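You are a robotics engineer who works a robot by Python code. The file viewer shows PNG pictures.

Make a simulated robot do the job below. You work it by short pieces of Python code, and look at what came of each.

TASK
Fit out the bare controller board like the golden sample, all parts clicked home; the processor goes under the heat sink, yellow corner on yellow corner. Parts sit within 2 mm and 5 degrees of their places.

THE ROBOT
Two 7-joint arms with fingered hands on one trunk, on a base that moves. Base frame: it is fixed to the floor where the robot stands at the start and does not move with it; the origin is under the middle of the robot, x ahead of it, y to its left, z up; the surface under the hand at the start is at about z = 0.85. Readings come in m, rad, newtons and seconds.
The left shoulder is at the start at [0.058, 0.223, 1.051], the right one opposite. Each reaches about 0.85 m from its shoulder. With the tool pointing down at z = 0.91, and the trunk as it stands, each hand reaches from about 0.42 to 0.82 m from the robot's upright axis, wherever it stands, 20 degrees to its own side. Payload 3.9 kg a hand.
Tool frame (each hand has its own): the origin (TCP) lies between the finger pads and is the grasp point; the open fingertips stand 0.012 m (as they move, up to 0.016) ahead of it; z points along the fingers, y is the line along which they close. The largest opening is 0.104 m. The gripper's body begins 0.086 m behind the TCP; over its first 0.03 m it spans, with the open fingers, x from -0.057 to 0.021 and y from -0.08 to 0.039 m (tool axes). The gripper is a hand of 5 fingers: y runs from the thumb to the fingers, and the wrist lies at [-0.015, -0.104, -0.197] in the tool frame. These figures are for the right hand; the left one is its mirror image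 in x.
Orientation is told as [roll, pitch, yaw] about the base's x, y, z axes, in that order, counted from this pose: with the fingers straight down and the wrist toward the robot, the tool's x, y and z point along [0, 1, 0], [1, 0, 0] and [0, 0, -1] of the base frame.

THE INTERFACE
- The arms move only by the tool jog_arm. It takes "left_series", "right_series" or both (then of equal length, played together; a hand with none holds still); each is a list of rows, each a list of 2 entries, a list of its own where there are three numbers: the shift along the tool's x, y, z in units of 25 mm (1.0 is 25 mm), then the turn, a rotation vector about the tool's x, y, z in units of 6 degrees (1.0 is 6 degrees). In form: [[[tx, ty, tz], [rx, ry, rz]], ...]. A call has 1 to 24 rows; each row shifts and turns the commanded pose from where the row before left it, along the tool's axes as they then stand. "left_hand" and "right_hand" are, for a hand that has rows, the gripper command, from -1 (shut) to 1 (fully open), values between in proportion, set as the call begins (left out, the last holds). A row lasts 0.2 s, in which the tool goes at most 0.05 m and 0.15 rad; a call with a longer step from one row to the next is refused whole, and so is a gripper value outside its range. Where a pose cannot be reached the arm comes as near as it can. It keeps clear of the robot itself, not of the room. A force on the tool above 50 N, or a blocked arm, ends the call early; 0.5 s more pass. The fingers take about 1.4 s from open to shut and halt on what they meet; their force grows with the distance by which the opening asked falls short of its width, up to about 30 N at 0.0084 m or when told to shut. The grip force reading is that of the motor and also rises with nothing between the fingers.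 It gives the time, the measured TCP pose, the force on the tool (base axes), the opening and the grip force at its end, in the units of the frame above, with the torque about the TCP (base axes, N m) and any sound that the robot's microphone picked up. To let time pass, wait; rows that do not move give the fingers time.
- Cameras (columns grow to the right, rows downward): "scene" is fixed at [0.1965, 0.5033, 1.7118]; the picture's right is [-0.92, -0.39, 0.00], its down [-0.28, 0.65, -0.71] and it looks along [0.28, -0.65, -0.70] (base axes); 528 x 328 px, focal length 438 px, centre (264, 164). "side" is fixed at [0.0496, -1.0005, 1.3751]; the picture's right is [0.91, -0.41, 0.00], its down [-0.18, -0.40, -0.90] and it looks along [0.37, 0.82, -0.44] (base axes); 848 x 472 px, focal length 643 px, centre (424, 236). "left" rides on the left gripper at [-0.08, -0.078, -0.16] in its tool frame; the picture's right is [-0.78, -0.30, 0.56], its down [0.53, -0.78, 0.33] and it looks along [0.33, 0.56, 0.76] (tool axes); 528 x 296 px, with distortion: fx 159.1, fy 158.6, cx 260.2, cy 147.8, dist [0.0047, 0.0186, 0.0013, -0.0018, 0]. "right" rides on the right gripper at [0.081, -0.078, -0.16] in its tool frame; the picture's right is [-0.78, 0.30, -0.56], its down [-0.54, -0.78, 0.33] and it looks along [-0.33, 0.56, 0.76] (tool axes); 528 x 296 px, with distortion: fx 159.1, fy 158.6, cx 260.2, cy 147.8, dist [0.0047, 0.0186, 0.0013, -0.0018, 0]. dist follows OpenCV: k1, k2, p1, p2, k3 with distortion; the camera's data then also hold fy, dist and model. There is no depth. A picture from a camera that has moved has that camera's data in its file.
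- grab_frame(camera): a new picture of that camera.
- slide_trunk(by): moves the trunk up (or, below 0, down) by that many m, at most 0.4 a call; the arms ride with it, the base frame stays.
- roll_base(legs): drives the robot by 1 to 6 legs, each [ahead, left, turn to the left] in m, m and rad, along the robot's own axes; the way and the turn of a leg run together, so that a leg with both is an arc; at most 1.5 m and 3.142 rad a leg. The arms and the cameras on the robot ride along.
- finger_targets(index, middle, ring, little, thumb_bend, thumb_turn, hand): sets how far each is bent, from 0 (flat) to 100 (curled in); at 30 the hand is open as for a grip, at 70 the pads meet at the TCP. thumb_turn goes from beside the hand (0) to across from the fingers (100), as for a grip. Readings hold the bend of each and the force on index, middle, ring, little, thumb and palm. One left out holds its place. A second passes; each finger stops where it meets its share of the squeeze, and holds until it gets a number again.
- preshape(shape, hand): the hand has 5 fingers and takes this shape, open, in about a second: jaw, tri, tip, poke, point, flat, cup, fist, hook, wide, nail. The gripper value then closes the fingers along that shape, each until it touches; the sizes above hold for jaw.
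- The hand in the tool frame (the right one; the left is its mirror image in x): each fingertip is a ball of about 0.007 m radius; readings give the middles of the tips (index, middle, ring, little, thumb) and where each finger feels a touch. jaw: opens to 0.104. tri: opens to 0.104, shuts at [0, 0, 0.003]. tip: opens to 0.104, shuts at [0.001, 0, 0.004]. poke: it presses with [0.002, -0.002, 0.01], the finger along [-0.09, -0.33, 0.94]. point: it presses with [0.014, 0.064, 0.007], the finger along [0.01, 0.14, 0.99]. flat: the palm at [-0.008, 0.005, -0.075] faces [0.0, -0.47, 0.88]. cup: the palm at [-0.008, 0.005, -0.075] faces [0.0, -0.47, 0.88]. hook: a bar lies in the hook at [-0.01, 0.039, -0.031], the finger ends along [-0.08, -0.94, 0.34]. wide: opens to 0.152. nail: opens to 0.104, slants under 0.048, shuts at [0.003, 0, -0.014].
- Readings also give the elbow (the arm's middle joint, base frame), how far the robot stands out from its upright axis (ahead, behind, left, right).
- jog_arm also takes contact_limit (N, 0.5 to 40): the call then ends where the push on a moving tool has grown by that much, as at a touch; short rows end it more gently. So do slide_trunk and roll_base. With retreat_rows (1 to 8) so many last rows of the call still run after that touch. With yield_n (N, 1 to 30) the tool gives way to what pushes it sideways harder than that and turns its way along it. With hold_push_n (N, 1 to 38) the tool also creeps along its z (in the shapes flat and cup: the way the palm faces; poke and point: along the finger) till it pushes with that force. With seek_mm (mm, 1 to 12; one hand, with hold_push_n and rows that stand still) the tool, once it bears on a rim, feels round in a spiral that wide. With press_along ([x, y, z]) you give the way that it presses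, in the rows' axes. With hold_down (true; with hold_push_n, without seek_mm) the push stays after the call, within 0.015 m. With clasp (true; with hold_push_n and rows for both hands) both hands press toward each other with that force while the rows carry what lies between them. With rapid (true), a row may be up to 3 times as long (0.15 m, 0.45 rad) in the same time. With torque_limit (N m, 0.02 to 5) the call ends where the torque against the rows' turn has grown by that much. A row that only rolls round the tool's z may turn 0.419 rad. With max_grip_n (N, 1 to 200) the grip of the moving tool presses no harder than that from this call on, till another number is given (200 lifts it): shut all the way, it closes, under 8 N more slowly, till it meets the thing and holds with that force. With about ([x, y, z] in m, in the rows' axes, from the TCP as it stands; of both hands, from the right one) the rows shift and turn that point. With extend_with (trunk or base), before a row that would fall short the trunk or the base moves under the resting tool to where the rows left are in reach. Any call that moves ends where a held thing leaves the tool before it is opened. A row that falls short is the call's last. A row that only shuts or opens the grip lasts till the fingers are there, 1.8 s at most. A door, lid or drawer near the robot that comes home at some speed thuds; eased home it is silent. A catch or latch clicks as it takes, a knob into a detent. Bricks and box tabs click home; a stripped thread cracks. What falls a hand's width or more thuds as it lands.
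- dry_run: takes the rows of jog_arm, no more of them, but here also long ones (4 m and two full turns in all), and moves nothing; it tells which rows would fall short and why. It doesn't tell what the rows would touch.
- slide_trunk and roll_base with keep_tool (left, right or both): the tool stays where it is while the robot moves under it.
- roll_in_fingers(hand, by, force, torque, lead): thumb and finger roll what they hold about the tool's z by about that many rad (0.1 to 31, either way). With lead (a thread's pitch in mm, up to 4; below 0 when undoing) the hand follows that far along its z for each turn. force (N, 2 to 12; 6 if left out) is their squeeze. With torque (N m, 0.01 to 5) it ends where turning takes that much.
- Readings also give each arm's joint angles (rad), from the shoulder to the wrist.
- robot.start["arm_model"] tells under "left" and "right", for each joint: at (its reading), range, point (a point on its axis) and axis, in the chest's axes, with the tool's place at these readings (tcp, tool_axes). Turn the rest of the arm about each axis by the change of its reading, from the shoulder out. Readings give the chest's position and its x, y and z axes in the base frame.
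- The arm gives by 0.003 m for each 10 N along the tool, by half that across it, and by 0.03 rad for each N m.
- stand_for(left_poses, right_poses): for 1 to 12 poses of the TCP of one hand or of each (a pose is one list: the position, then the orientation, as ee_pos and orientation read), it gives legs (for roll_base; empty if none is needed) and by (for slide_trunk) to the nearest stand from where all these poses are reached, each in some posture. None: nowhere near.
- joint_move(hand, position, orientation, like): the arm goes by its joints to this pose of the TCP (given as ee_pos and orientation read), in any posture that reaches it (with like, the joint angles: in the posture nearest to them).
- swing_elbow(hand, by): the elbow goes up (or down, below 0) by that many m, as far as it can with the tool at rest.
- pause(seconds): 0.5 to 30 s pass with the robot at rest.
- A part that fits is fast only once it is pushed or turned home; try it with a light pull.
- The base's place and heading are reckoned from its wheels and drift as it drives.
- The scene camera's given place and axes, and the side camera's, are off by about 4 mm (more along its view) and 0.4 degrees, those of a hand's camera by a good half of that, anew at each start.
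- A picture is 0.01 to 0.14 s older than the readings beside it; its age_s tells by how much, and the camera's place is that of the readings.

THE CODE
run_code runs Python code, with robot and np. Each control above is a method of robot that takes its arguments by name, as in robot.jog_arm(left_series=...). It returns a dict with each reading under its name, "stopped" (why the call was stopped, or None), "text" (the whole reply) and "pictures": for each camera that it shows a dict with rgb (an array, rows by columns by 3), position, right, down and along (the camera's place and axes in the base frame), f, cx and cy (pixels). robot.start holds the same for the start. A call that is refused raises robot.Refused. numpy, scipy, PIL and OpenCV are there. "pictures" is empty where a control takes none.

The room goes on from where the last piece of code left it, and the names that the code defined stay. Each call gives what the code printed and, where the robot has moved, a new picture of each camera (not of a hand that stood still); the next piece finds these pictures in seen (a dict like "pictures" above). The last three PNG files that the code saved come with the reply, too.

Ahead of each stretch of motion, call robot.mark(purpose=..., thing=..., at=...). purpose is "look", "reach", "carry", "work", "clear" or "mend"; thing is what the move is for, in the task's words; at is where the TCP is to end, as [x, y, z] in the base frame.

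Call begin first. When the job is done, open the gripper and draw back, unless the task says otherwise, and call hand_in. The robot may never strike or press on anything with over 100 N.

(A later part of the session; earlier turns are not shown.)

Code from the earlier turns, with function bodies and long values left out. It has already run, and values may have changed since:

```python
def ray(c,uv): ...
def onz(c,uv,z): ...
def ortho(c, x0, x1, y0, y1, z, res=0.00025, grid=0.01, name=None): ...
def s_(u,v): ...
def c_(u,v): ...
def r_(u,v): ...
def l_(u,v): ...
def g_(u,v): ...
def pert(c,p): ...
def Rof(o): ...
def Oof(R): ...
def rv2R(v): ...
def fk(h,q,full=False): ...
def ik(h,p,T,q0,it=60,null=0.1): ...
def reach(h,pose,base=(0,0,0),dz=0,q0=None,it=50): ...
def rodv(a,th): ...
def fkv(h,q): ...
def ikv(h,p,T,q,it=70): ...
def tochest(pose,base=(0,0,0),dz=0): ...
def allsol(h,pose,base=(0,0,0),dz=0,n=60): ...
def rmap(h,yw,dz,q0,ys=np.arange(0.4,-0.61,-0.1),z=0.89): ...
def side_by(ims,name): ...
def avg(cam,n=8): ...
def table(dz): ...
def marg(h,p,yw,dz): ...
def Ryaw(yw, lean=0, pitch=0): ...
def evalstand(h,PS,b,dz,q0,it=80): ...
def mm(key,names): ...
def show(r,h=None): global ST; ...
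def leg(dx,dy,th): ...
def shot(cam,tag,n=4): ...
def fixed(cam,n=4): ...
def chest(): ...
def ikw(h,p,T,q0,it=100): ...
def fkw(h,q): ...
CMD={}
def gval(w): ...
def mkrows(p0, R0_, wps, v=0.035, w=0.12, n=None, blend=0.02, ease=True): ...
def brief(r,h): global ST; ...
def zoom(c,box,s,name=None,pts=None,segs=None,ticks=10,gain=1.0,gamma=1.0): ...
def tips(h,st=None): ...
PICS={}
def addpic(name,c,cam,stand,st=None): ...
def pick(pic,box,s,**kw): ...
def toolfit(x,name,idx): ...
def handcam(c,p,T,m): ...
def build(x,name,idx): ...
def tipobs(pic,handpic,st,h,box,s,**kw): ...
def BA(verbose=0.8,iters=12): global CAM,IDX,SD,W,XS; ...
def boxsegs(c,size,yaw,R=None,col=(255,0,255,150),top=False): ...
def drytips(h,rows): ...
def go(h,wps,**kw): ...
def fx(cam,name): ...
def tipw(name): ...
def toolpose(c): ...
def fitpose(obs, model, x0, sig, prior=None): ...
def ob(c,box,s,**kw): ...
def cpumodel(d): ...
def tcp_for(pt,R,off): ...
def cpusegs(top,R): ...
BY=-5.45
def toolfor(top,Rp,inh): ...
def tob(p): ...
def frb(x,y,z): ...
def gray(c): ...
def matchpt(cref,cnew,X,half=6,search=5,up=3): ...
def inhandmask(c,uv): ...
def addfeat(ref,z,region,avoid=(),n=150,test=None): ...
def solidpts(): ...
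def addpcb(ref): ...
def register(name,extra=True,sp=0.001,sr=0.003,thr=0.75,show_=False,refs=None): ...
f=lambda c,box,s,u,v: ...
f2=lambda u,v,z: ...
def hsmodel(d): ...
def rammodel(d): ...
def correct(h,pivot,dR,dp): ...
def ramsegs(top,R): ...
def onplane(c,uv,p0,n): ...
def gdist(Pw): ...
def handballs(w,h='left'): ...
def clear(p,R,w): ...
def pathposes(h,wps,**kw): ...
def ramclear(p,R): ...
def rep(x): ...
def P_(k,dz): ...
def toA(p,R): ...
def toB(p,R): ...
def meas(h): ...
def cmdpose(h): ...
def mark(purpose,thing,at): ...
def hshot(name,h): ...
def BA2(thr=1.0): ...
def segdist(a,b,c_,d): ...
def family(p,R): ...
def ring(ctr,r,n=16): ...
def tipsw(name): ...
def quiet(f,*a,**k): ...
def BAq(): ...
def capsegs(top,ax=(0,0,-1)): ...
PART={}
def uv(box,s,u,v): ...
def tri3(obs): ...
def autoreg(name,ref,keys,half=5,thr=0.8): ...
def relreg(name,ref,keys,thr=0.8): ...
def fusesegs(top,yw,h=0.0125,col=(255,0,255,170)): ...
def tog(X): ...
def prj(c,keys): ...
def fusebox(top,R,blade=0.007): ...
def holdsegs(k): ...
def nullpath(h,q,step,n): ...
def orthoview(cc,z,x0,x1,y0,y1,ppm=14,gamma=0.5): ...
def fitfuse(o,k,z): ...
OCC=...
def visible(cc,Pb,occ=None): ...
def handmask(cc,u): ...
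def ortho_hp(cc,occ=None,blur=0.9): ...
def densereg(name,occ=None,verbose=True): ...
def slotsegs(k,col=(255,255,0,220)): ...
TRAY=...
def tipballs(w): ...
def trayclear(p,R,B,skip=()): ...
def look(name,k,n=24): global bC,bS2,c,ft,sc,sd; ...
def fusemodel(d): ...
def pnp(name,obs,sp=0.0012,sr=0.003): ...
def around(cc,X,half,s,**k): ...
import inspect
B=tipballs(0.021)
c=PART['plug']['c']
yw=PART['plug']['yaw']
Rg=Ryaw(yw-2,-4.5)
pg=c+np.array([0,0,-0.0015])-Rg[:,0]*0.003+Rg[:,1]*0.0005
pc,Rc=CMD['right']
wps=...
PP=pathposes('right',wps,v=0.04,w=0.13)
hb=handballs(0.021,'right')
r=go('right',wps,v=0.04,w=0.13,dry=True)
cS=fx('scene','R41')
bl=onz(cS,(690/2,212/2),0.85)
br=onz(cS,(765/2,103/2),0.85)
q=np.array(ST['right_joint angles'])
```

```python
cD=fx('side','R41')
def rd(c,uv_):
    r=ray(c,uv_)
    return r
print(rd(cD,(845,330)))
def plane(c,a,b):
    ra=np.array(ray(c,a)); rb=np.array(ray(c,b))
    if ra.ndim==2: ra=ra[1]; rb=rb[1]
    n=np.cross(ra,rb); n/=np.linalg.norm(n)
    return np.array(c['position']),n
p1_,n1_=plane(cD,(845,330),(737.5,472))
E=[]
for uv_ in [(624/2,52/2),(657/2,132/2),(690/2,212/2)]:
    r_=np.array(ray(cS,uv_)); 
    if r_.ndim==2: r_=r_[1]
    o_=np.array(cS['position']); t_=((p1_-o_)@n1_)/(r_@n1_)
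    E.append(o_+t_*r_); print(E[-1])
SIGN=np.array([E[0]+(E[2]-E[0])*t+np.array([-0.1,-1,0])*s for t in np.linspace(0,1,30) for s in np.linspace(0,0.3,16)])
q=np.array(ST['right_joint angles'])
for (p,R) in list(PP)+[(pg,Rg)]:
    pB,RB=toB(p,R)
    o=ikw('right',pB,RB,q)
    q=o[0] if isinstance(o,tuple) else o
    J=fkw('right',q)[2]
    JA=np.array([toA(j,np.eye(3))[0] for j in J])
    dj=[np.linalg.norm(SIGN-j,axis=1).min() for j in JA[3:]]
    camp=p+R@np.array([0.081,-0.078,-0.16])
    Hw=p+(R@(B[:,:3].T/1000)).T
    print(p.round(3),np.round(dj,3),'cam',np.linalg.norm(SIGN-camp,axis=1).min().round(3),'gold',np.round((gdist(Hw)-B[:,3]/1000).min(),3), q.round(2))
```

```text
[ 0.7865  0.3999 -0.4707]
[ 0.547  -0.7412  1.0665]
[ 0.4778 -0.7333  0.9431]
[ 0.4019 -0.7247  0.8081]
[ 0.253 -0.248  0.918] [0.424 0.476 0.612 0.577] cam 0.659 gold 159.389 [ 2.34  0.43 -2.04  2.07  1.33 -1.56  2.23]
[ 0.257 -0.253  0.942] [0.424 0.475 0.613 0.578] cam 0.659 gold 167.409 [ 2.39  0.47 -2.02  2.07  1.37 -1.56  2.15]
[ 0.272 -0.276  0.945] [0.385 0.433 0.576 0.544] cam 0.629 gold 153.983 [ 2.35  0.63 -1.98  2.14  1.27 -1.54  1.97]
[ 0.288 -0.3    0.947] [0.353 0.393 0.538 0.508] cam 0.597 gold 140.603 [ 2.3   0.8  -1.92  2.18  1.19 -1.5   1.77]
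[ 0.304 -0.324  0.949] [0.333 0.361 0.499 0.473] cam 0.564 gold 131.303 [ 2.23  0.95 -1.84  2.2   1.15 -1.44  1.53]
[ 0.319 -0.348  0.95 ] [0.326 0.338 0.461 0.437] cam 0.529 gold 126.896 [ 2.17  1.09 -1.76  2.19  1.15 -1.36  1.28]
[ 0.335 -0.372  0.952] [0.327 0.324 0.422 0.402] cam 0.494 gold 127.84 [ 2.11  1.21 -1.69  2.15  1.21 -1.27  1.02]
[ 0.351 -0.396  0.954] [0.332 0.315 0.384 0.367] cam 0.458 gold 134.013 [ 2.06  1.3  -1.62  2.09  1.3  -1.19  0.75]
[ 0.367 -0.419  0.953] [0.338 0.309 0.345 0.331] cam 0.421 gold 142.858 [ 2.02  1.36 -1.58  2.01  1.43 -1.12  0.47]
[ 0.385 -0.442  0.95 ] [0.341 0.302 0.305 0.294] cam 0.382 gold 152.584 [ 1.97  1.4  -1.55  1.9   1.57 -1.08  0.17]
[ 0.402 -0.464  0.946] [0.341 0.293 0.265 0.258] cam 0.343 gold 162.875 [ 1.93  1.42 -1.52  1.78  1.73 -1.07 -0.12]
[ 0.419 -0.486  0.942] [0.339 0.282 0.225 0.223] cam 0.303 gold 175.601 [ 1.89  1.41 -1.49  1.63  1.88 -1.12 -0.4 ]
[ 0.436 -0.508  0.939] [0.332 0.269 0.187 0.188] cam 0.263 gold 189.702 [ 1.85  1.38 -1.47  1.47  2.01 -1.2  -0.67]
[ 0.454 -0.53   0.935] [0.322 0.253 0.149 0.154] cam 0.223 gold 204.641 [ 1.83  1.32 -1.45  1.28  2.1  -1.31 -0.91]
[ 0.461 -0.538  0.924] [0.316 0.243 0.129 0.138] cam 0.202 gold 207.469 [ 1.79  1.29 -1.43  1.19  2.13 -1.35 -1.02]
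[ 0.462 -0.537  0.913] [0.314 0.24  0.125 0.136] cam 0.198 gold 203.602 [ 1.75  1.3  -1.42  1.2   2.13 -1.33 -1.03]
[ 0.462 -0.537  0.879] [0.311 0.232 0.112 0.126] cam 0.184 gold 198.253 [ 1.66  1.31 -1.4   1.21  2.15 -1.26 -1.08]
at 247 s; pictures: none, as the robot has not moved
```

```python
pc,Rc=CMD['right']
mark('clear','blue fuse',pc+[0,0,0.03])
r=go('right',[(pc-[0,0,0.001],Rc)],n=2,grip=gval(0.021),still=1); brief(r,'right')
mark('reach','green terminal plug',pg)
r=go('right',wps,v=0.04,w=0.13); brief(r,'right')
hshot('R42','right')
OCC.append(((-36,-30),(-160,-139),905))
print(meas('right'))
```

```text
stopped: None | t: 249.9 | ee_pos: [0.2513, -0.2442, 0.9022] | orientation: [0.036, -0.094, -0.121] | contact_force: [0.2, 0.9, 0.7] | moment: [0.0, 0.0, 0.0] | gripper_width: 0.0205 | gripper_force: 0.1 | bend: [61.0, 93.0, 95.0, 97.0, 63.0, 100.0] | finger forces: [0.1, 0.0, 0.0, 0.0, 0.0, 0.0] | fingertips: [[0.0005, 0.0184, 0.0042], [-0.0089, -0.0038, -0.0482], [-0.0254, -0.0067, -0.0554], [-0.0357, -0.0071, -0.0634], [-0.0002, -0.0182, 0.0024]] | joint angles: [2.299, 0.426, -2.049, 2.072, 1.299, -1.559, 2.246] | right joints allow a turn about the tool's z of: [1.396, -4.712]
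  miss mm [0.8 0.8 0.4] deg [ 0.02 -0.01 -0.02] rows 3
stopped: None | t: 249.9 | ee_pos: [0.2513, -0.2442, 0.9022] | orientation: [0.036, -0.094, -0.121] | contact_force: [0.2, 0.9, 0.7] | moment: [0.0, 0.0, 0.0] | gripper_width: 0.0205 | gripper_force: 0.1 | bend: [61.0, 93.0, 95.0, 97.0, 63.0, 100.0] | finger forces: [0.1, 0.0, 0.0, 0.0, 0.0, 0.0] | fingertips: [[0.0005, 0.0184, 0.0042], [-0.0089, -0.0038, -0.0482], [-0.0254, -0.0067, -0.0554], [-0.0357, -0.0071, -0.0634], [-0.0002, -0.0182, 0.0024]] | joint angles: [2.299, 0.426, -2.049, 2.072, 1.299, -1.559, 2.246] | right joints allow a turn about the tool's z of: [1.396, -4.712]
stopped: None | t: 253.6 | ee_pos: [0.4673, -0.5322, 0.9113] | orientation: [0.003, -0.08, 1.428] | contact_force: [-0.8, -0.1, 1.0] | moment: [-0.01, -0.03, 0.02] | gripper_width: 0.0205 | gripper_force: 0.0 | bend: [61.0, 93.0, 95.0, 96.0, 63.0, 100.0] | finger forces: [0.0, 0.1, 0.1, 0.1, 0.0, 0.0] | fingertips: [[0.0005, 0.0184, 0.0042], [-0.0074, -0.0047, -0.046], [-0.0252, -0.0078, -0.0544], [-0.0375, -0.0082, -0.0616], [-0.0002, -0.0182, 0.0024]] | joint angles: [2.168, 1.265, -2.011, 1.18, 2.339, -1.23, -1.117] | right joints allow a turn about the tool's z of: [3.84, -0.873]
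  miss mm [ 4.4 -0.5 -1.5] deg [ 0.11  0.16 -0.23] rows 16
stopped: None | t: 253.6 | ee_pos: [0.4673, -0.5322, 0.9113] | orientation: [0.003, -0.08, 1.428] | contact_force: [-0.8, -0.1, 1.0] | moment: [-0.01, -0.03, 0.02] | gripper_width: 0.0205 | gripper_force: 0.0 | bend: [61.0, 93.0, 95.0, 96.0, 63.0, 100.0] | finger forces: [0.0, 0.1, 0.1, 0.1, 0.0, 0.0] | fingertips: [[0.0005, 0.0184, 0.0042], [-0.0074, -0.0047, -0.046], [-0.0252, -0.0078, -0.0544], [-0.0375, -0.0082, -0.0616], [-0.0002, -0.0182, 0.0024]] | joint angles: [2.168, 1.265, -2.011, 1.18, 2.339, -1.23, -1.117] | right joints allow a turn about the tool's z of: [3.84, -0.873]
(array([ 0.4662, -0.5377,  0.9113]), array([[-0.9877,  0.1558,  0.0095],
       [ 0.1561,  0.9845,  0.0794],
       [ 0.003 ,  0.0799, -0.9968]]))
at 254 s; pictures: scene, right, side
```

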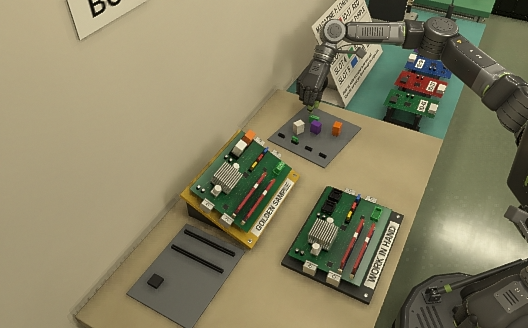

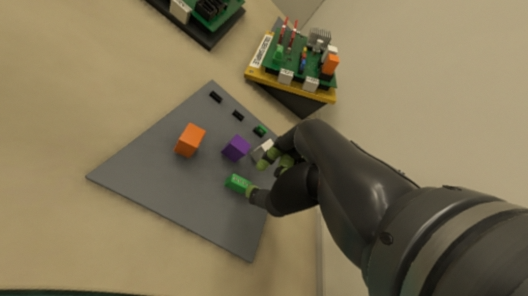

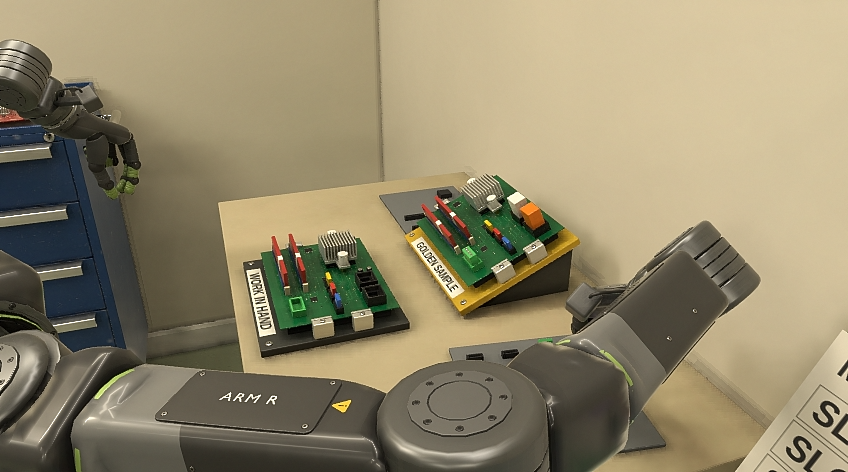

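```python
def partsegs(k,col=(255,0,255,170)):
    c_,yw_,d_=TRAY[k]
    h_=c_[2]-0.856
    R_=Ryaw(yw_)
    return boxsegs(c_-np.array([0,0,h_/2]),(d_[1],d_[0],h_),0,R=R_,col=col)
cc=CAM['R42'] if 'rgb' in CAM['R42'] else {**CAM['R42'],'rgb':PICS['R42']['rgb']}
sg=sum([partsegs(k) for k in ['plug','purple','white','orange']],[])
tw=tipsw('R42'); print(tw)
a=zoom(cc,(165,110,305,215),8,segs=sg,pts=[tw[0],tw[4]] if False else None)
b=zoom(cc,(165,110,305,215),8)
side_by([a,b],'z1.png')
cS=fx('scene','R42')
a=around(cS,PART['plug']['c'],28,14,segs=sg+sum([ring(t,0.0075) for t in (tw[0],tw[4])],[])); b=around(cS,PART['plug']['c'],28,14)
side_by([a,b],'z2.png')
```

```text
{'i': array([ 0.4686, -0.5192,  0.9086]), 't': array([ 0.4636, -0.5555,  0.9074])}
Traceback (most recent call last):
  File "code174", line 13, in <module>
    a=around(cS,PART['plug']['c'],28,14,segs=sg+sum([ring(t,0.0075) for t in (tw[0],tw[4])],[])); b=around(cS,PART['plug']['c'],28,14)
                                                                              ~~^^^
KeyError: 0
at 254 s; pictures: none, as the robot has not moved
```

```python
rg=ring(tw['i'],0.0075); print(type(rg),rg[:2])
a=around(cS,PART['plug']['c'],28,14,segs=sg+ring(tw['i'],0.0075)+ring(tw['t'],0.0075)); b=around(cS,PART['plug']['c'],28,14)
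side_by([a,b],'z2.png')
a=zoom(cc,(195,115,300,215),8,segs=sg+ring(tw['i'],0.0075)+ring(tw['t'],0.0075))
b=zoom(cc,(195,115,300,215),8)
side_by([a,b],'z1.png')
```

```text
<class 'list'> [(array([ 0.4761, -0.5192,  0.9086]), array([ 0.4755, -0.5163,  0.9086])), (array([ 0.4755, -0.5163,  0.9086]), array([ 0.4739, -0.5139,  0.9086]))]
at 254 s; pictures: z2.png, z1.png
```

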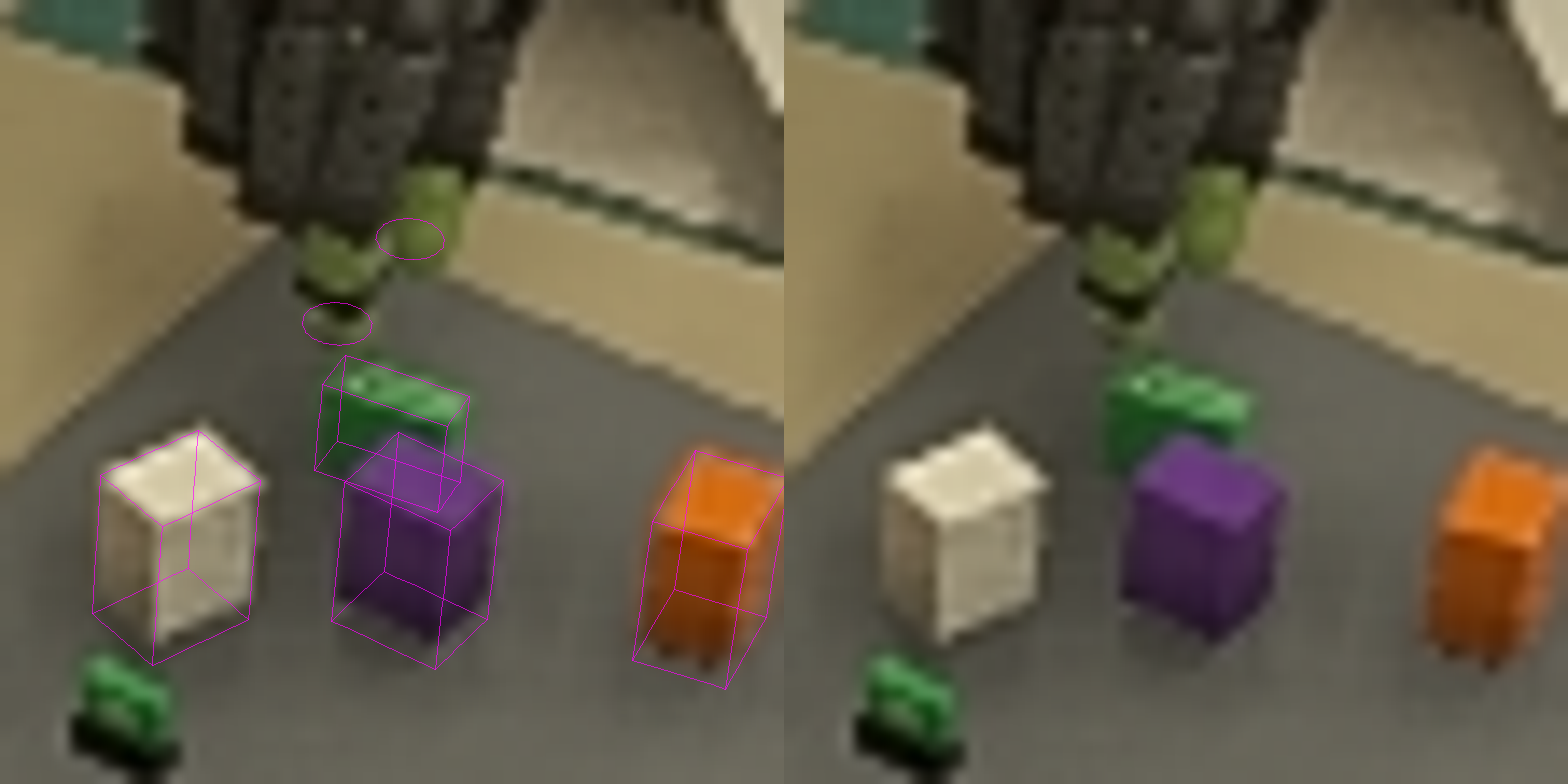

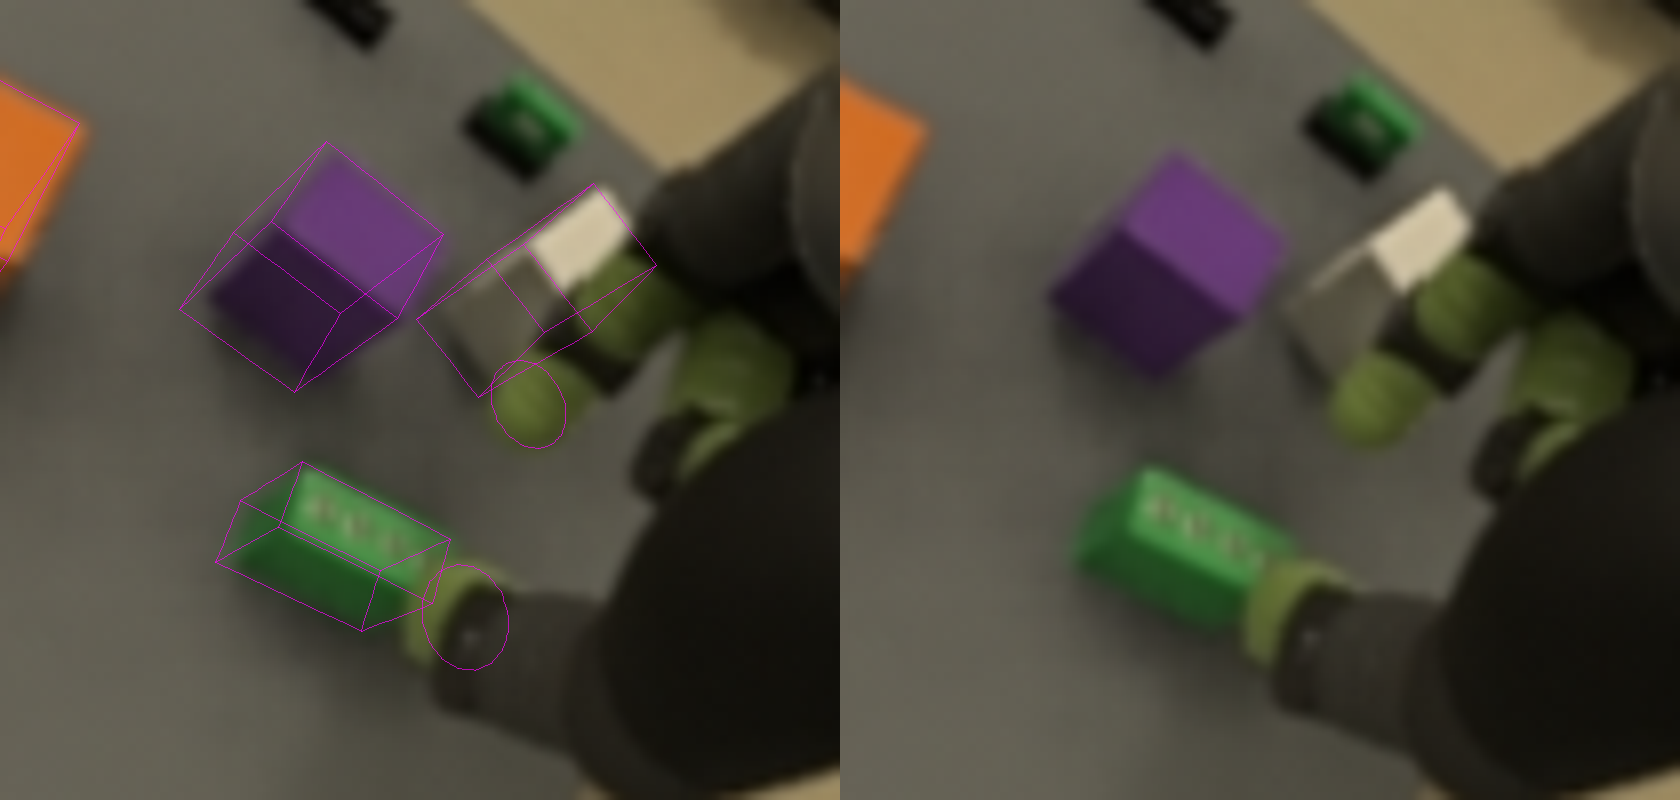

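```python
r=go('right',[(pg+[0,0,0.001],Rg)],v=0.008,contact_limit=4,still=1)
hshot('R43','right')
print(meas('right'),pg)
cc=CAM['R43']; tw=tipsw('R43'); print(tw)
cS=fx('scene','R43')
a=around(cS,PART['plug']['c'],24,16,segs=sg+ring(tw['i'],0.0075)+ring(tw['t'],0.0075)); b=around(cS,PART['plug']['c'],24,16)
side_by([a,b],'z2.png')
a=zoom(cc,(215,115,305,215),8,segs=sg+ring(tw['i'],0.0075)+ring(tw['t'],0.0075))
b=zoom(cc,(215,115,305,215),8)
side_by([a,b],'z1.png')
```

```text
stopped: None | t: 256.3 | ee_pos: [0.464, -0.5314, 0.8792] | orientation: [0.002, -0.08, 1.428] | contact_force: [-0.1, -0.1, 0.2] | moment: [0.02, -0.01, 0.0] | gripper_width: 0.0205 | gripper_force: 0.2 | bend: [61.0, 93.0, 95.0, 96.0, 63.0, 100.0] | finger forces: [0.0, 0.0, 0.0, 0.0, 0.0, 0.0] | fingertips: [[0.0005, 0.0184, 0.0042], [-0.0074, -0.0047, -0.046], [-0.0252, -0.0078, -0.0544], [-0.0375, -0.0082, -0.0616], [-0.0002, -0.0182, 0.0024]] | joint angles: [2.091, 1.283, -2.004, 1.21, 2.349, -1.162, -1.152] | right joints allow a turn about the tool's z of: [4.014, -1.047]
  miss mm [ 1.1  0.4 -0.6] deg [ 0.1   0.1  -0.24] rows 8
(array([ 0.4629, -0.5369,  0.8792]), array([[-0.9877,  0.1558,  0.0105],
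       [ 0.1562,  0.9845,  0.0792],
       [ 0.002 ,  0.0799, -0.9968]])) [ 0.4618 -0.5373  0.8788]
{'i': array([ 0.4647, -0.5186,  0.8768]), 't': array([ 0.4597, -0.5548,  0.8756])}
at 256 s; pictures: scene, right, side, z2.png, z1.png
```

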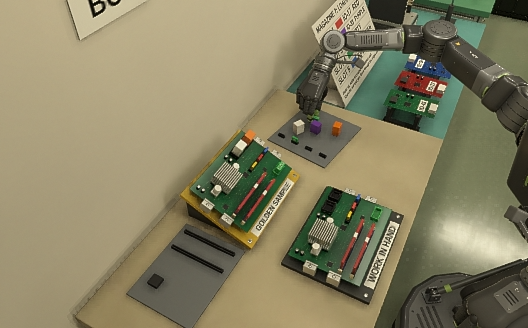

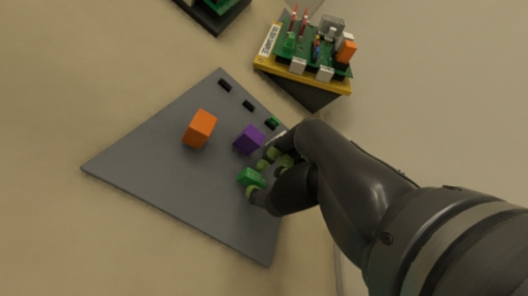

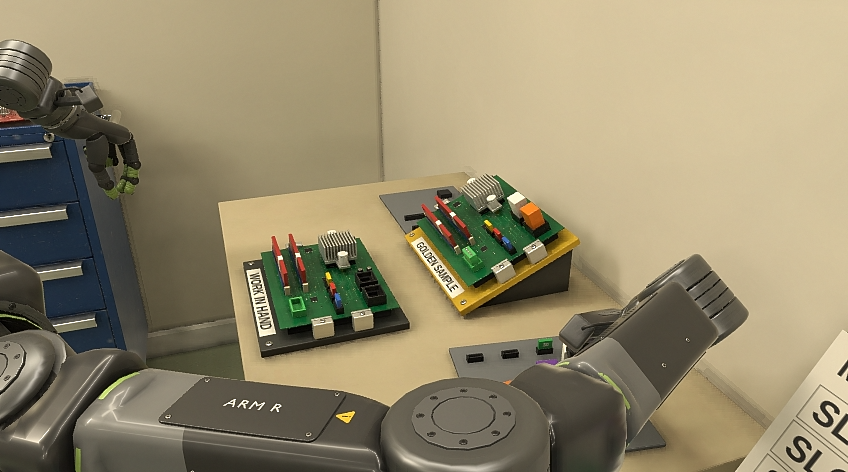

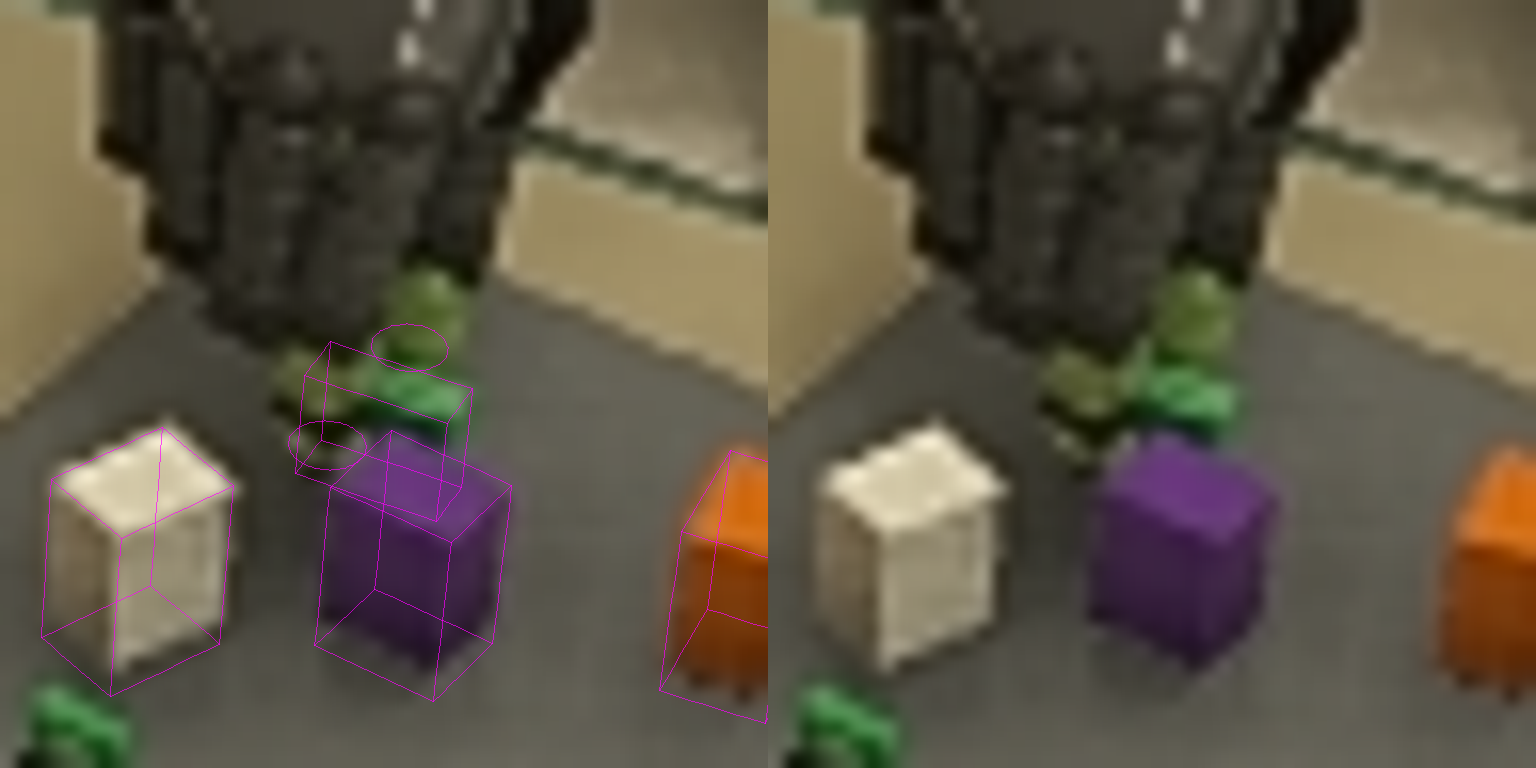

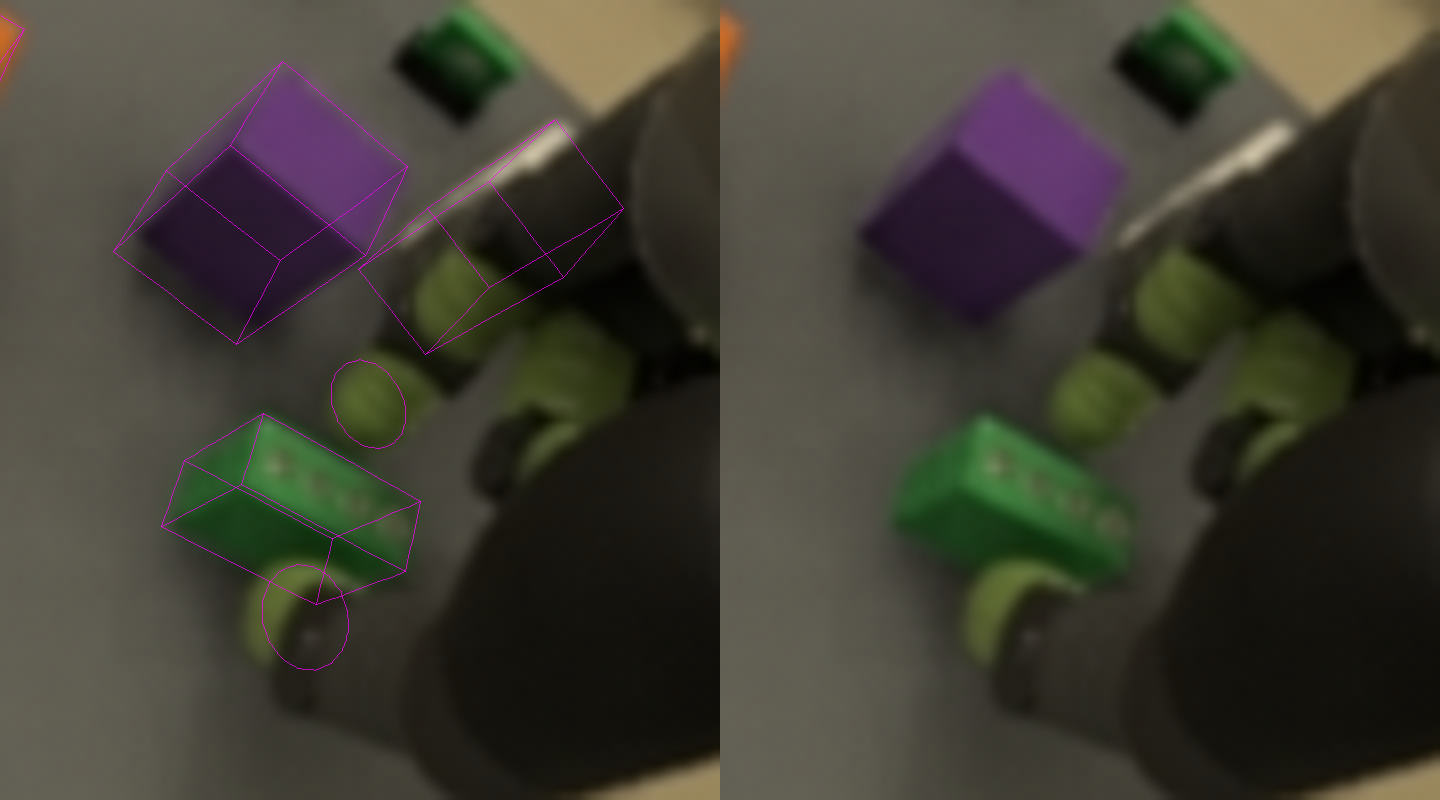

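```python
pc,Rc=CMD['right']
r=go('right',[(pc+Rg[:,0]*0.002+[0,0,-0.0009],Rc)],n=1)
pc,Rc=CMD['right']
r=go('right',[(pc,Rc)],n=1,grip=-1,still=4,max_grip_n=7)
print(r.get('right_touch'))
hshot('R44','right')
print(meas('right'))
cc=CAM['R44']; tw=tipsw('R44'); print(tw)
a=zoom(cc,(215,115,305,215),8,segs=sg+ring(tw['i'],0.0075)+ring(tw['t'],0.0075))
b=zoom(cc,(215,115,305,215),8)
side_by([a,b],'z1.png')
```

```text
stopped: None | t: 256.9 | ee_pos: [0.4617, -0.5323, 0.8784] | orientation: [0.002, -0.08, 1.426] | contact_force: [0.4, 0.7, -1.3] | moment: [-0.01, -0.03, 0.01] | gripper_width: 0.0205 | gripper_force: 0.1 | bend: [61.0, 93.0, 95.0, 96.0, 63.0, 100.0] | finger forces: [0.0, 0.0, 0.0, 0.0, 0.0, 0.0] | fingertips: [[0.0005, 0.0184, 0.0042], [-0.0074, -0.0047, -0.046], [-0.0252, -0.0078, -0.0544], [-0.0375, -0.0082, -0.0616], [-0.0002, -0.0182, 0.0024]] | joint angles: [2.093, 1.288, -2.004, 1.22, 2.346, -1.157, -1.148] | right joints allow a turn about the tool's z of: [4.014, -1.047]
  miss mm [ 0.8 -0.8 -0.5] deg [ 0.1   0.1  -0.35] rows 1
stopped: None | t: 258.9 | ee_pos: [0.4617, -0.5322, 0.8784] | orientation: [0.002, -0.08, 1.428] | contact_force: [0.0, 0.2, -0.1] | mean force: [-0.29, -0.01, 0.4] | moment: [0.01, -0.02, 0.04] | gripper_width: 0.0066 | gripper_force: 6.9 | bend: [66.0, 100.0, 100.0, 100.0, 69.0, 100.0] | finger forces: [6.6, 0.0, 0.0, 0.0, 6.6, 0.0] | fingertips: [[0.0015, 0.0122, 0.0043], [-0.0075, -0.003, -0.0571], [-0.0257, -0.0065, -0.064], [-0.0377, -0.0063, -0.0691], [-0.0001, -0.011, 0.0035]] | touch: [[0.0006, 0.0068, 0.0045], -, -, -, [0.0007, -0.0047, 0.0032]] | joint angles: [2.093, 1.288, -2.004, 1.22, 2.346, -1.159, -1.147] | right joints allow a turn about the tool's z of: [4.014, -1.047]
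  miss mm [ 0.8 -0.7 -0.5] deg [ 0.1   0.1  -0.24] rows 5
[[0.0006, 0.0068, 0.0045], None, None, None, [0.0007, -0.0047, 0.0032]]
(array([ 0.4606, -0.5376,  0.8784]), array([[-0.9877,  0.1558,  0.0105],
       [ 0.1562,  0.9845,  0.0792],
       [ 0.002 ,  0.0799, -0.9968]]))
{'i': array([ 0.4606, -0.5247,  0.8754]), 't': array([ 0.4586, -0.5478,  0.8743])}
at 259 s; pictures: scene, right, side, z1.png
```

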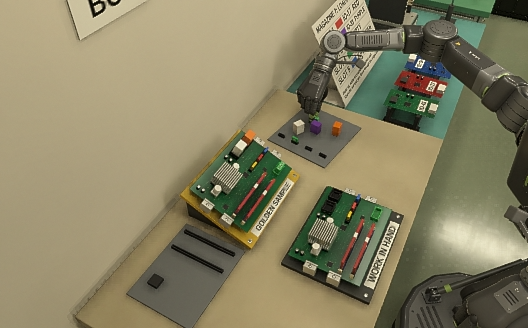

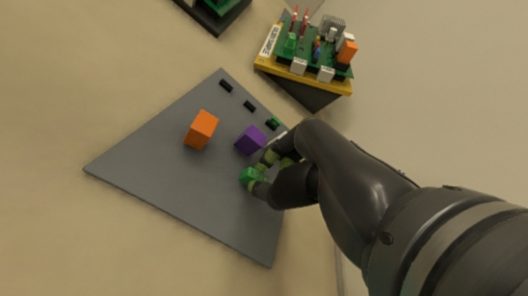

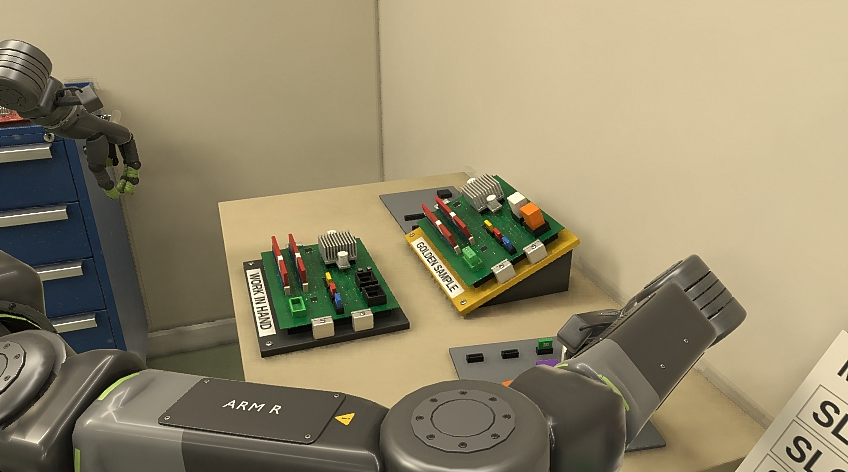

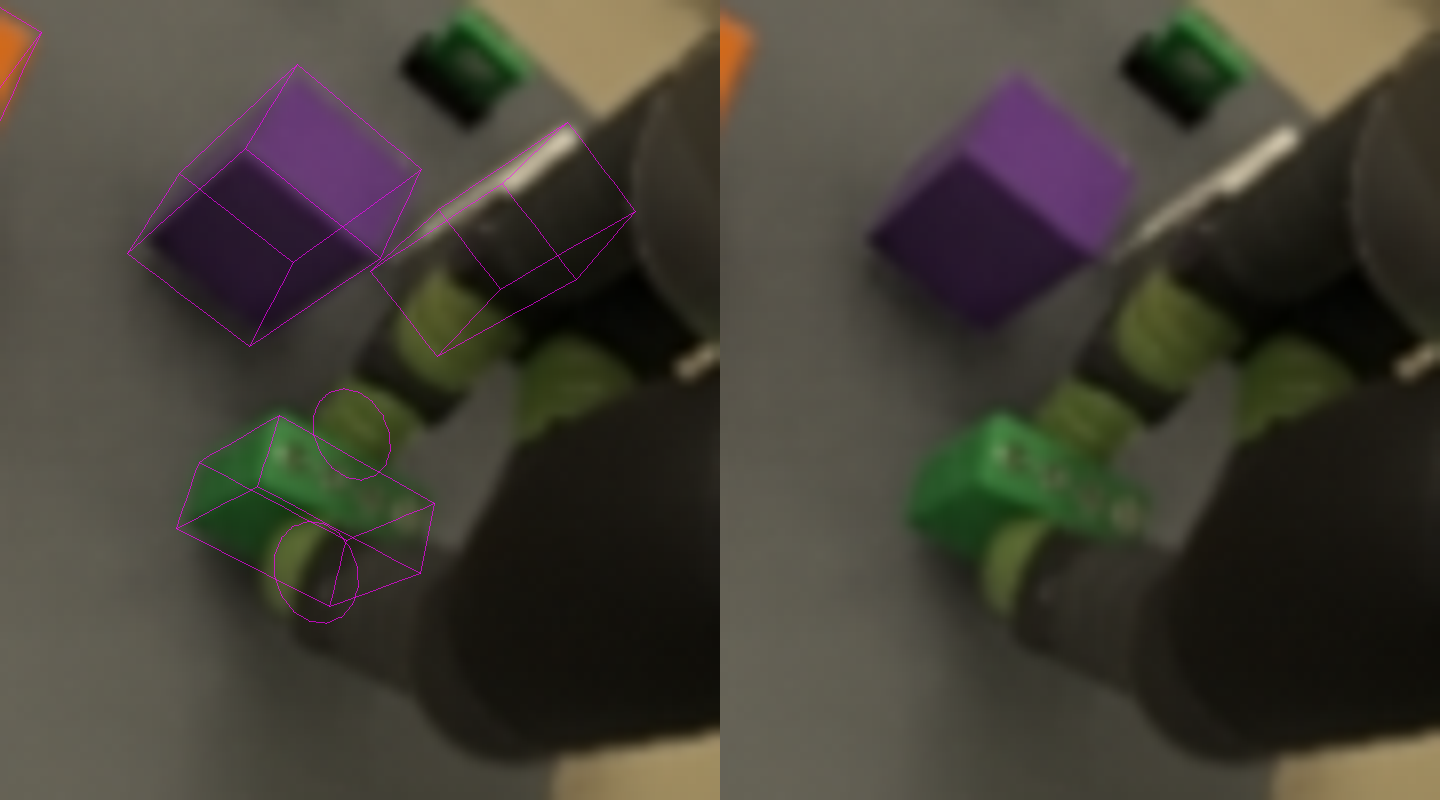

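```python
pc,Rc=CMD['right']
pm,Rm=meas('right')
topw=np.array([0.4588,-0.5373,0.8802])+Rm[:,1]*0.0008
inh=Rm.T@(topw-pm); print('top in tool',inh*1000)
Rhov=Ryaw(BY-2.2,-4.5)
PS_=frb(-88.2,-130.6,922.5)
phov=PS_-Rhov@inh
print(phov)
wps=[(pc+[0,0,0.062],Rc),(np.array([0.34,-0.39,0.955]),Ryaw(37,-4.5)),(phov+[0.006,-0.01,0.025],Rhov),(phov,Rhov)]
go('right',wps,v=0.04,w=0.13,dry=True)
mark('carry','green terminal plug',phov-[0,0,0.015])
r=go('right',[(pc+[0,0,0.014],Rc)],v=0.006,contact_limit=6,grip=-1,max_grip_n=15)
print(r['stopped'])
```

```text
top in tool [ 1.8364  1.0026 -1.7859]
[ 0.2002 -0.2242  0.9206]
every row is in reach
right fingertips at the last pose, as now bent (base frame): [[0.209, -0.223, 0.917], [0.189, -0.229, 0.977], [0.183, -0.246, 0.985], [0.181, -0.258, 0.99], [0.186, -0.221, 0.917]]
stopped: None | t: 260.3 | ee_pos: [0.4618, -0.5303, 0.8918] | orientation: [0.002, -0.08, 1.426] | contact_force: [-0.3, -0.3, -0.2] | moment: [-0.01, -0.02, 0.02] | gripper_width: 0.0073 | gripper_force: 14.7 | bend: [66.0, 100.0, 100.0, 100.0, 68.0, 100.0] | finger forces: [14.4, 0.0, 0.1, 0.0, 14.4, 0.0] | fingertips: [[0.0006, 0.0108, 0.0038], [-0.0081, -0.0031, -0.0588], [-0.0252, -0.0053, -0.0645], [-0.0366, -0.0052, -0.0706], [0.0001, -0.0102, 0.0032]] | touch: [[0.0016, 0.0067, 0.0033], -, -, -, [0.0014, -0.0051, 0.0031]] | joint angles: [2.143, 1.281, -2.037, 1.216, 2.349, -1.175, -1.133] | right joints allow a turn about the tool's z of: [4.014, -1.047]
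  miss mm [ 0.9  1.2 -1.1] deg [ 0.1   0.1  -0.35] rows 5
None
at 260 s; pictures: scene, right, side
```

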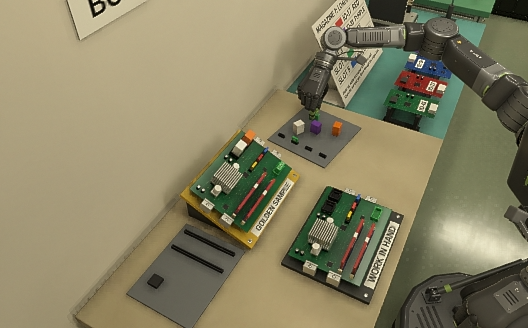

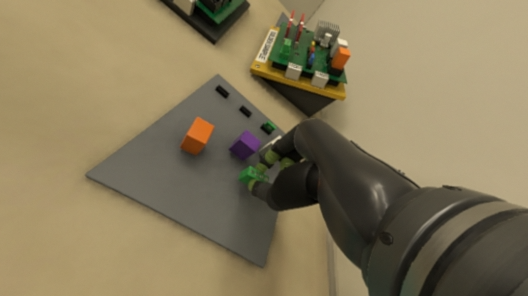

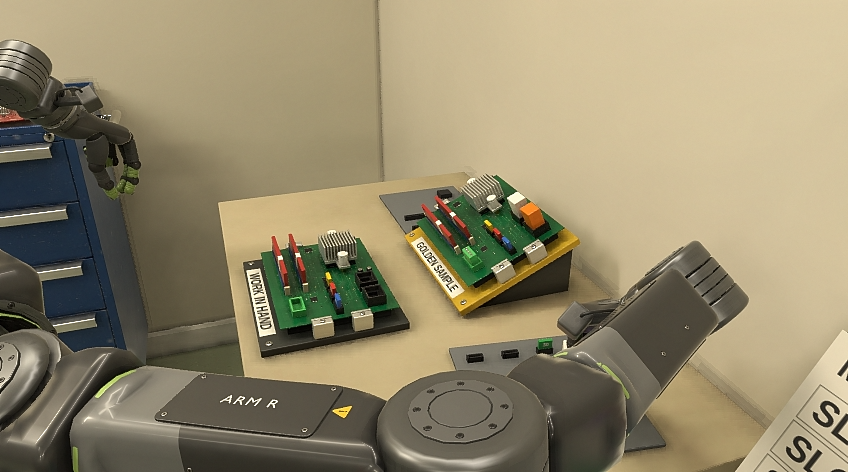

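```python
SIDE_EMPTY=avg('side',16); SCENE_EMPTY=avg('scene',16)
print(type(SIDE_EMPTY))
wps[-1]=(phov+[0,0,0.002],Rhov)
r=go('right',wps,v=0.036,w=0.12,still=1)
hshot('R45','right')
print(meas('right'),CMD['right'][0])
out=densereg('R45'); print(out if not isinstance(out,dict) else out.keys())
```

```text
<class 'dict'>
stopped: None | t: 265.0 | ee_pos: [0.1953, -0.2217, 0.9236] | orientation: [0.002, -0.076, -0.115] | contact_force: [0.3, -0.1, 0.0] | moment: [-0.01, 0.02, 0.01] | gripper_width: 0.0055 | gripper_force: 14.7 | bend: [67.0, 100.0, 100.0, 100.0, 69.0, 100.0] | finger forces: [14.8, 0.0, 0.0, 0.1, 14.8, 0.0] | fingertips: [[0.0017, 0.0091, 0.0038], [-0.0081, -0.0031, -0.0588], [-0.0248, -0.0039, -0.0656], [-0.037, -0.0051, -0.0709], [0.001, -0.0096, 0.0036]] | touch: [[0.0015, 0.0067, 0.0044], -, -, -, [0.0013, -0.0051, 0.0034]] | joint angles: [2.372, 0.283, -1.983, 2.061, 1.48, -1.6, 2.309] | right joints allow a turn about the tool's z of: [1.396, -4.887]
  miss mm [-1.6  0.7  1. ] deg [0.13 0.13 0.26] rows 18
(array([ 0.1986, -0.2234,  0.9236]), array([[ 0.1287,  0.9888,  0.0756],
       [ 0.9917, -0.1284, -0.0078],
       [ 0.002 ,  0.0759, -0.9971]])) [ 0.2002 -0.2242  0.9226]
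pnp R45 16 median px 0.2 tool-cmd [-0.3  0.   0.1] mrad [-0.5  0.4  0.7]
dict_keys(['position', 'right', 'down', 'along', 'f', 'cx', 'cy', 'fy', 'dist', 'model', 'age_s', 'rgb', 'cam', 'tag', 'tcp', 'ori', 'stand', 'cmd', 'tipsT', 'side', 'scene', 'tp', 'tool'])
at 265 s; pictures: scene, right, side
```

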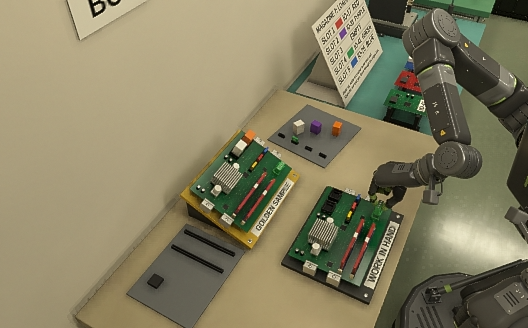

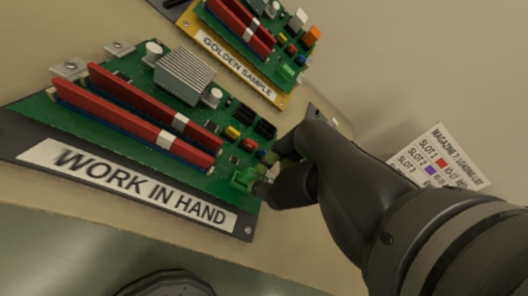

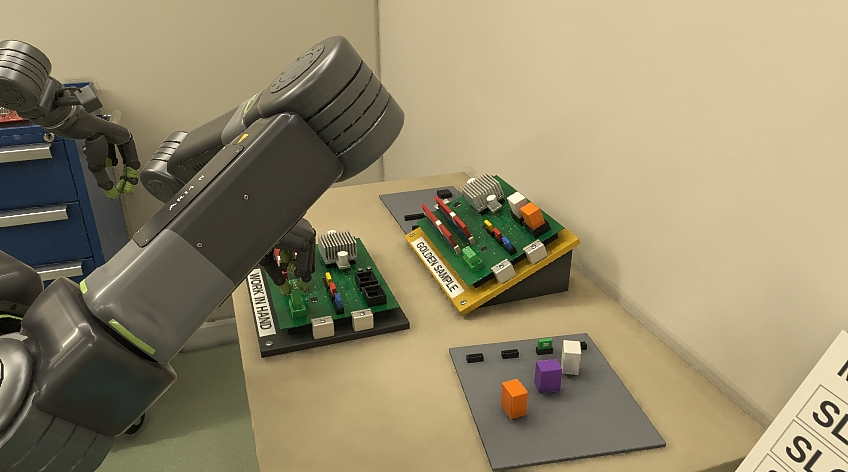

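```python
cc=out
pt_,Rt_=cc['tool']; print(pt_,np.degrees(Oof(Rt_)))
def plugsegs(top,R,col=(255,0,255,170),dims=(0.030,0.012,0.024)):
    return boxsegs(top+R[:,2]*dims[2]/2,dims,0,R=R,col=col)
RB0=Ryaw(BY)
def socksegs(x,y,z,dx,dy,col=(255,255,0,200)):
    P_=[frb(x+a*dx/2,y+b*dy/2,z) for a,b in [(-1,-1),(-1,1),(1,1),(1,-1)]]
    return [(P_[i],P_[(i+1)%4],col) for i in range(4)]
top0=pt_+Rt_@inh; print(tob(top0))
sgp=plugsegs(top0,RB0)+socksegs(-88.2,-130.6,893.5,19,37)
SIDE_NOW=avg('side',24); SCENE_NOW=avg('scene',24)
cD={**CAM['side'],'rgb':SIDE_NOW['rgb']}; cS={**CAM['scene'],'rgb':SCENE_NOW['rgb']}
cDe={**CAM['side'],'rgb':SIDE_EMPTY['rgb']}; cSe={**CAM['scene'],'rgb':SCENE_EMPTY['rgb']}
bD=(280,278,316,322); bS=(360,190,392,226); bH=(222,148,276,202)
side_by([zoom(cD,bD,16,segs=sgp,gamma=0.7),zoom(cD,bD,16,gamma=0.7),zoom(cDe,bD,16,gamma=0.7)],'z1.png')
side_by([zoom(cS,bS,18,segs=sgp,gamma=0.7),zoom(cS,bS,18,gamma=0.7),zoom(cSe,bS,18,gamma=0.7)],'z2.png')
side_by([zoom(cc,bH,15,segs=sgp,gamma=0.7),zoom(cc,bH,15,gamma=0.7)],'z3.png')
```

```text
[ 0.1999 -0.2241  0.9227] [ 0.0396 -4.3471 -7.3717]
[ -88.5 -130.6  924.6]
at 265 s; pictures: z1.png, z2.png, z3.png
```

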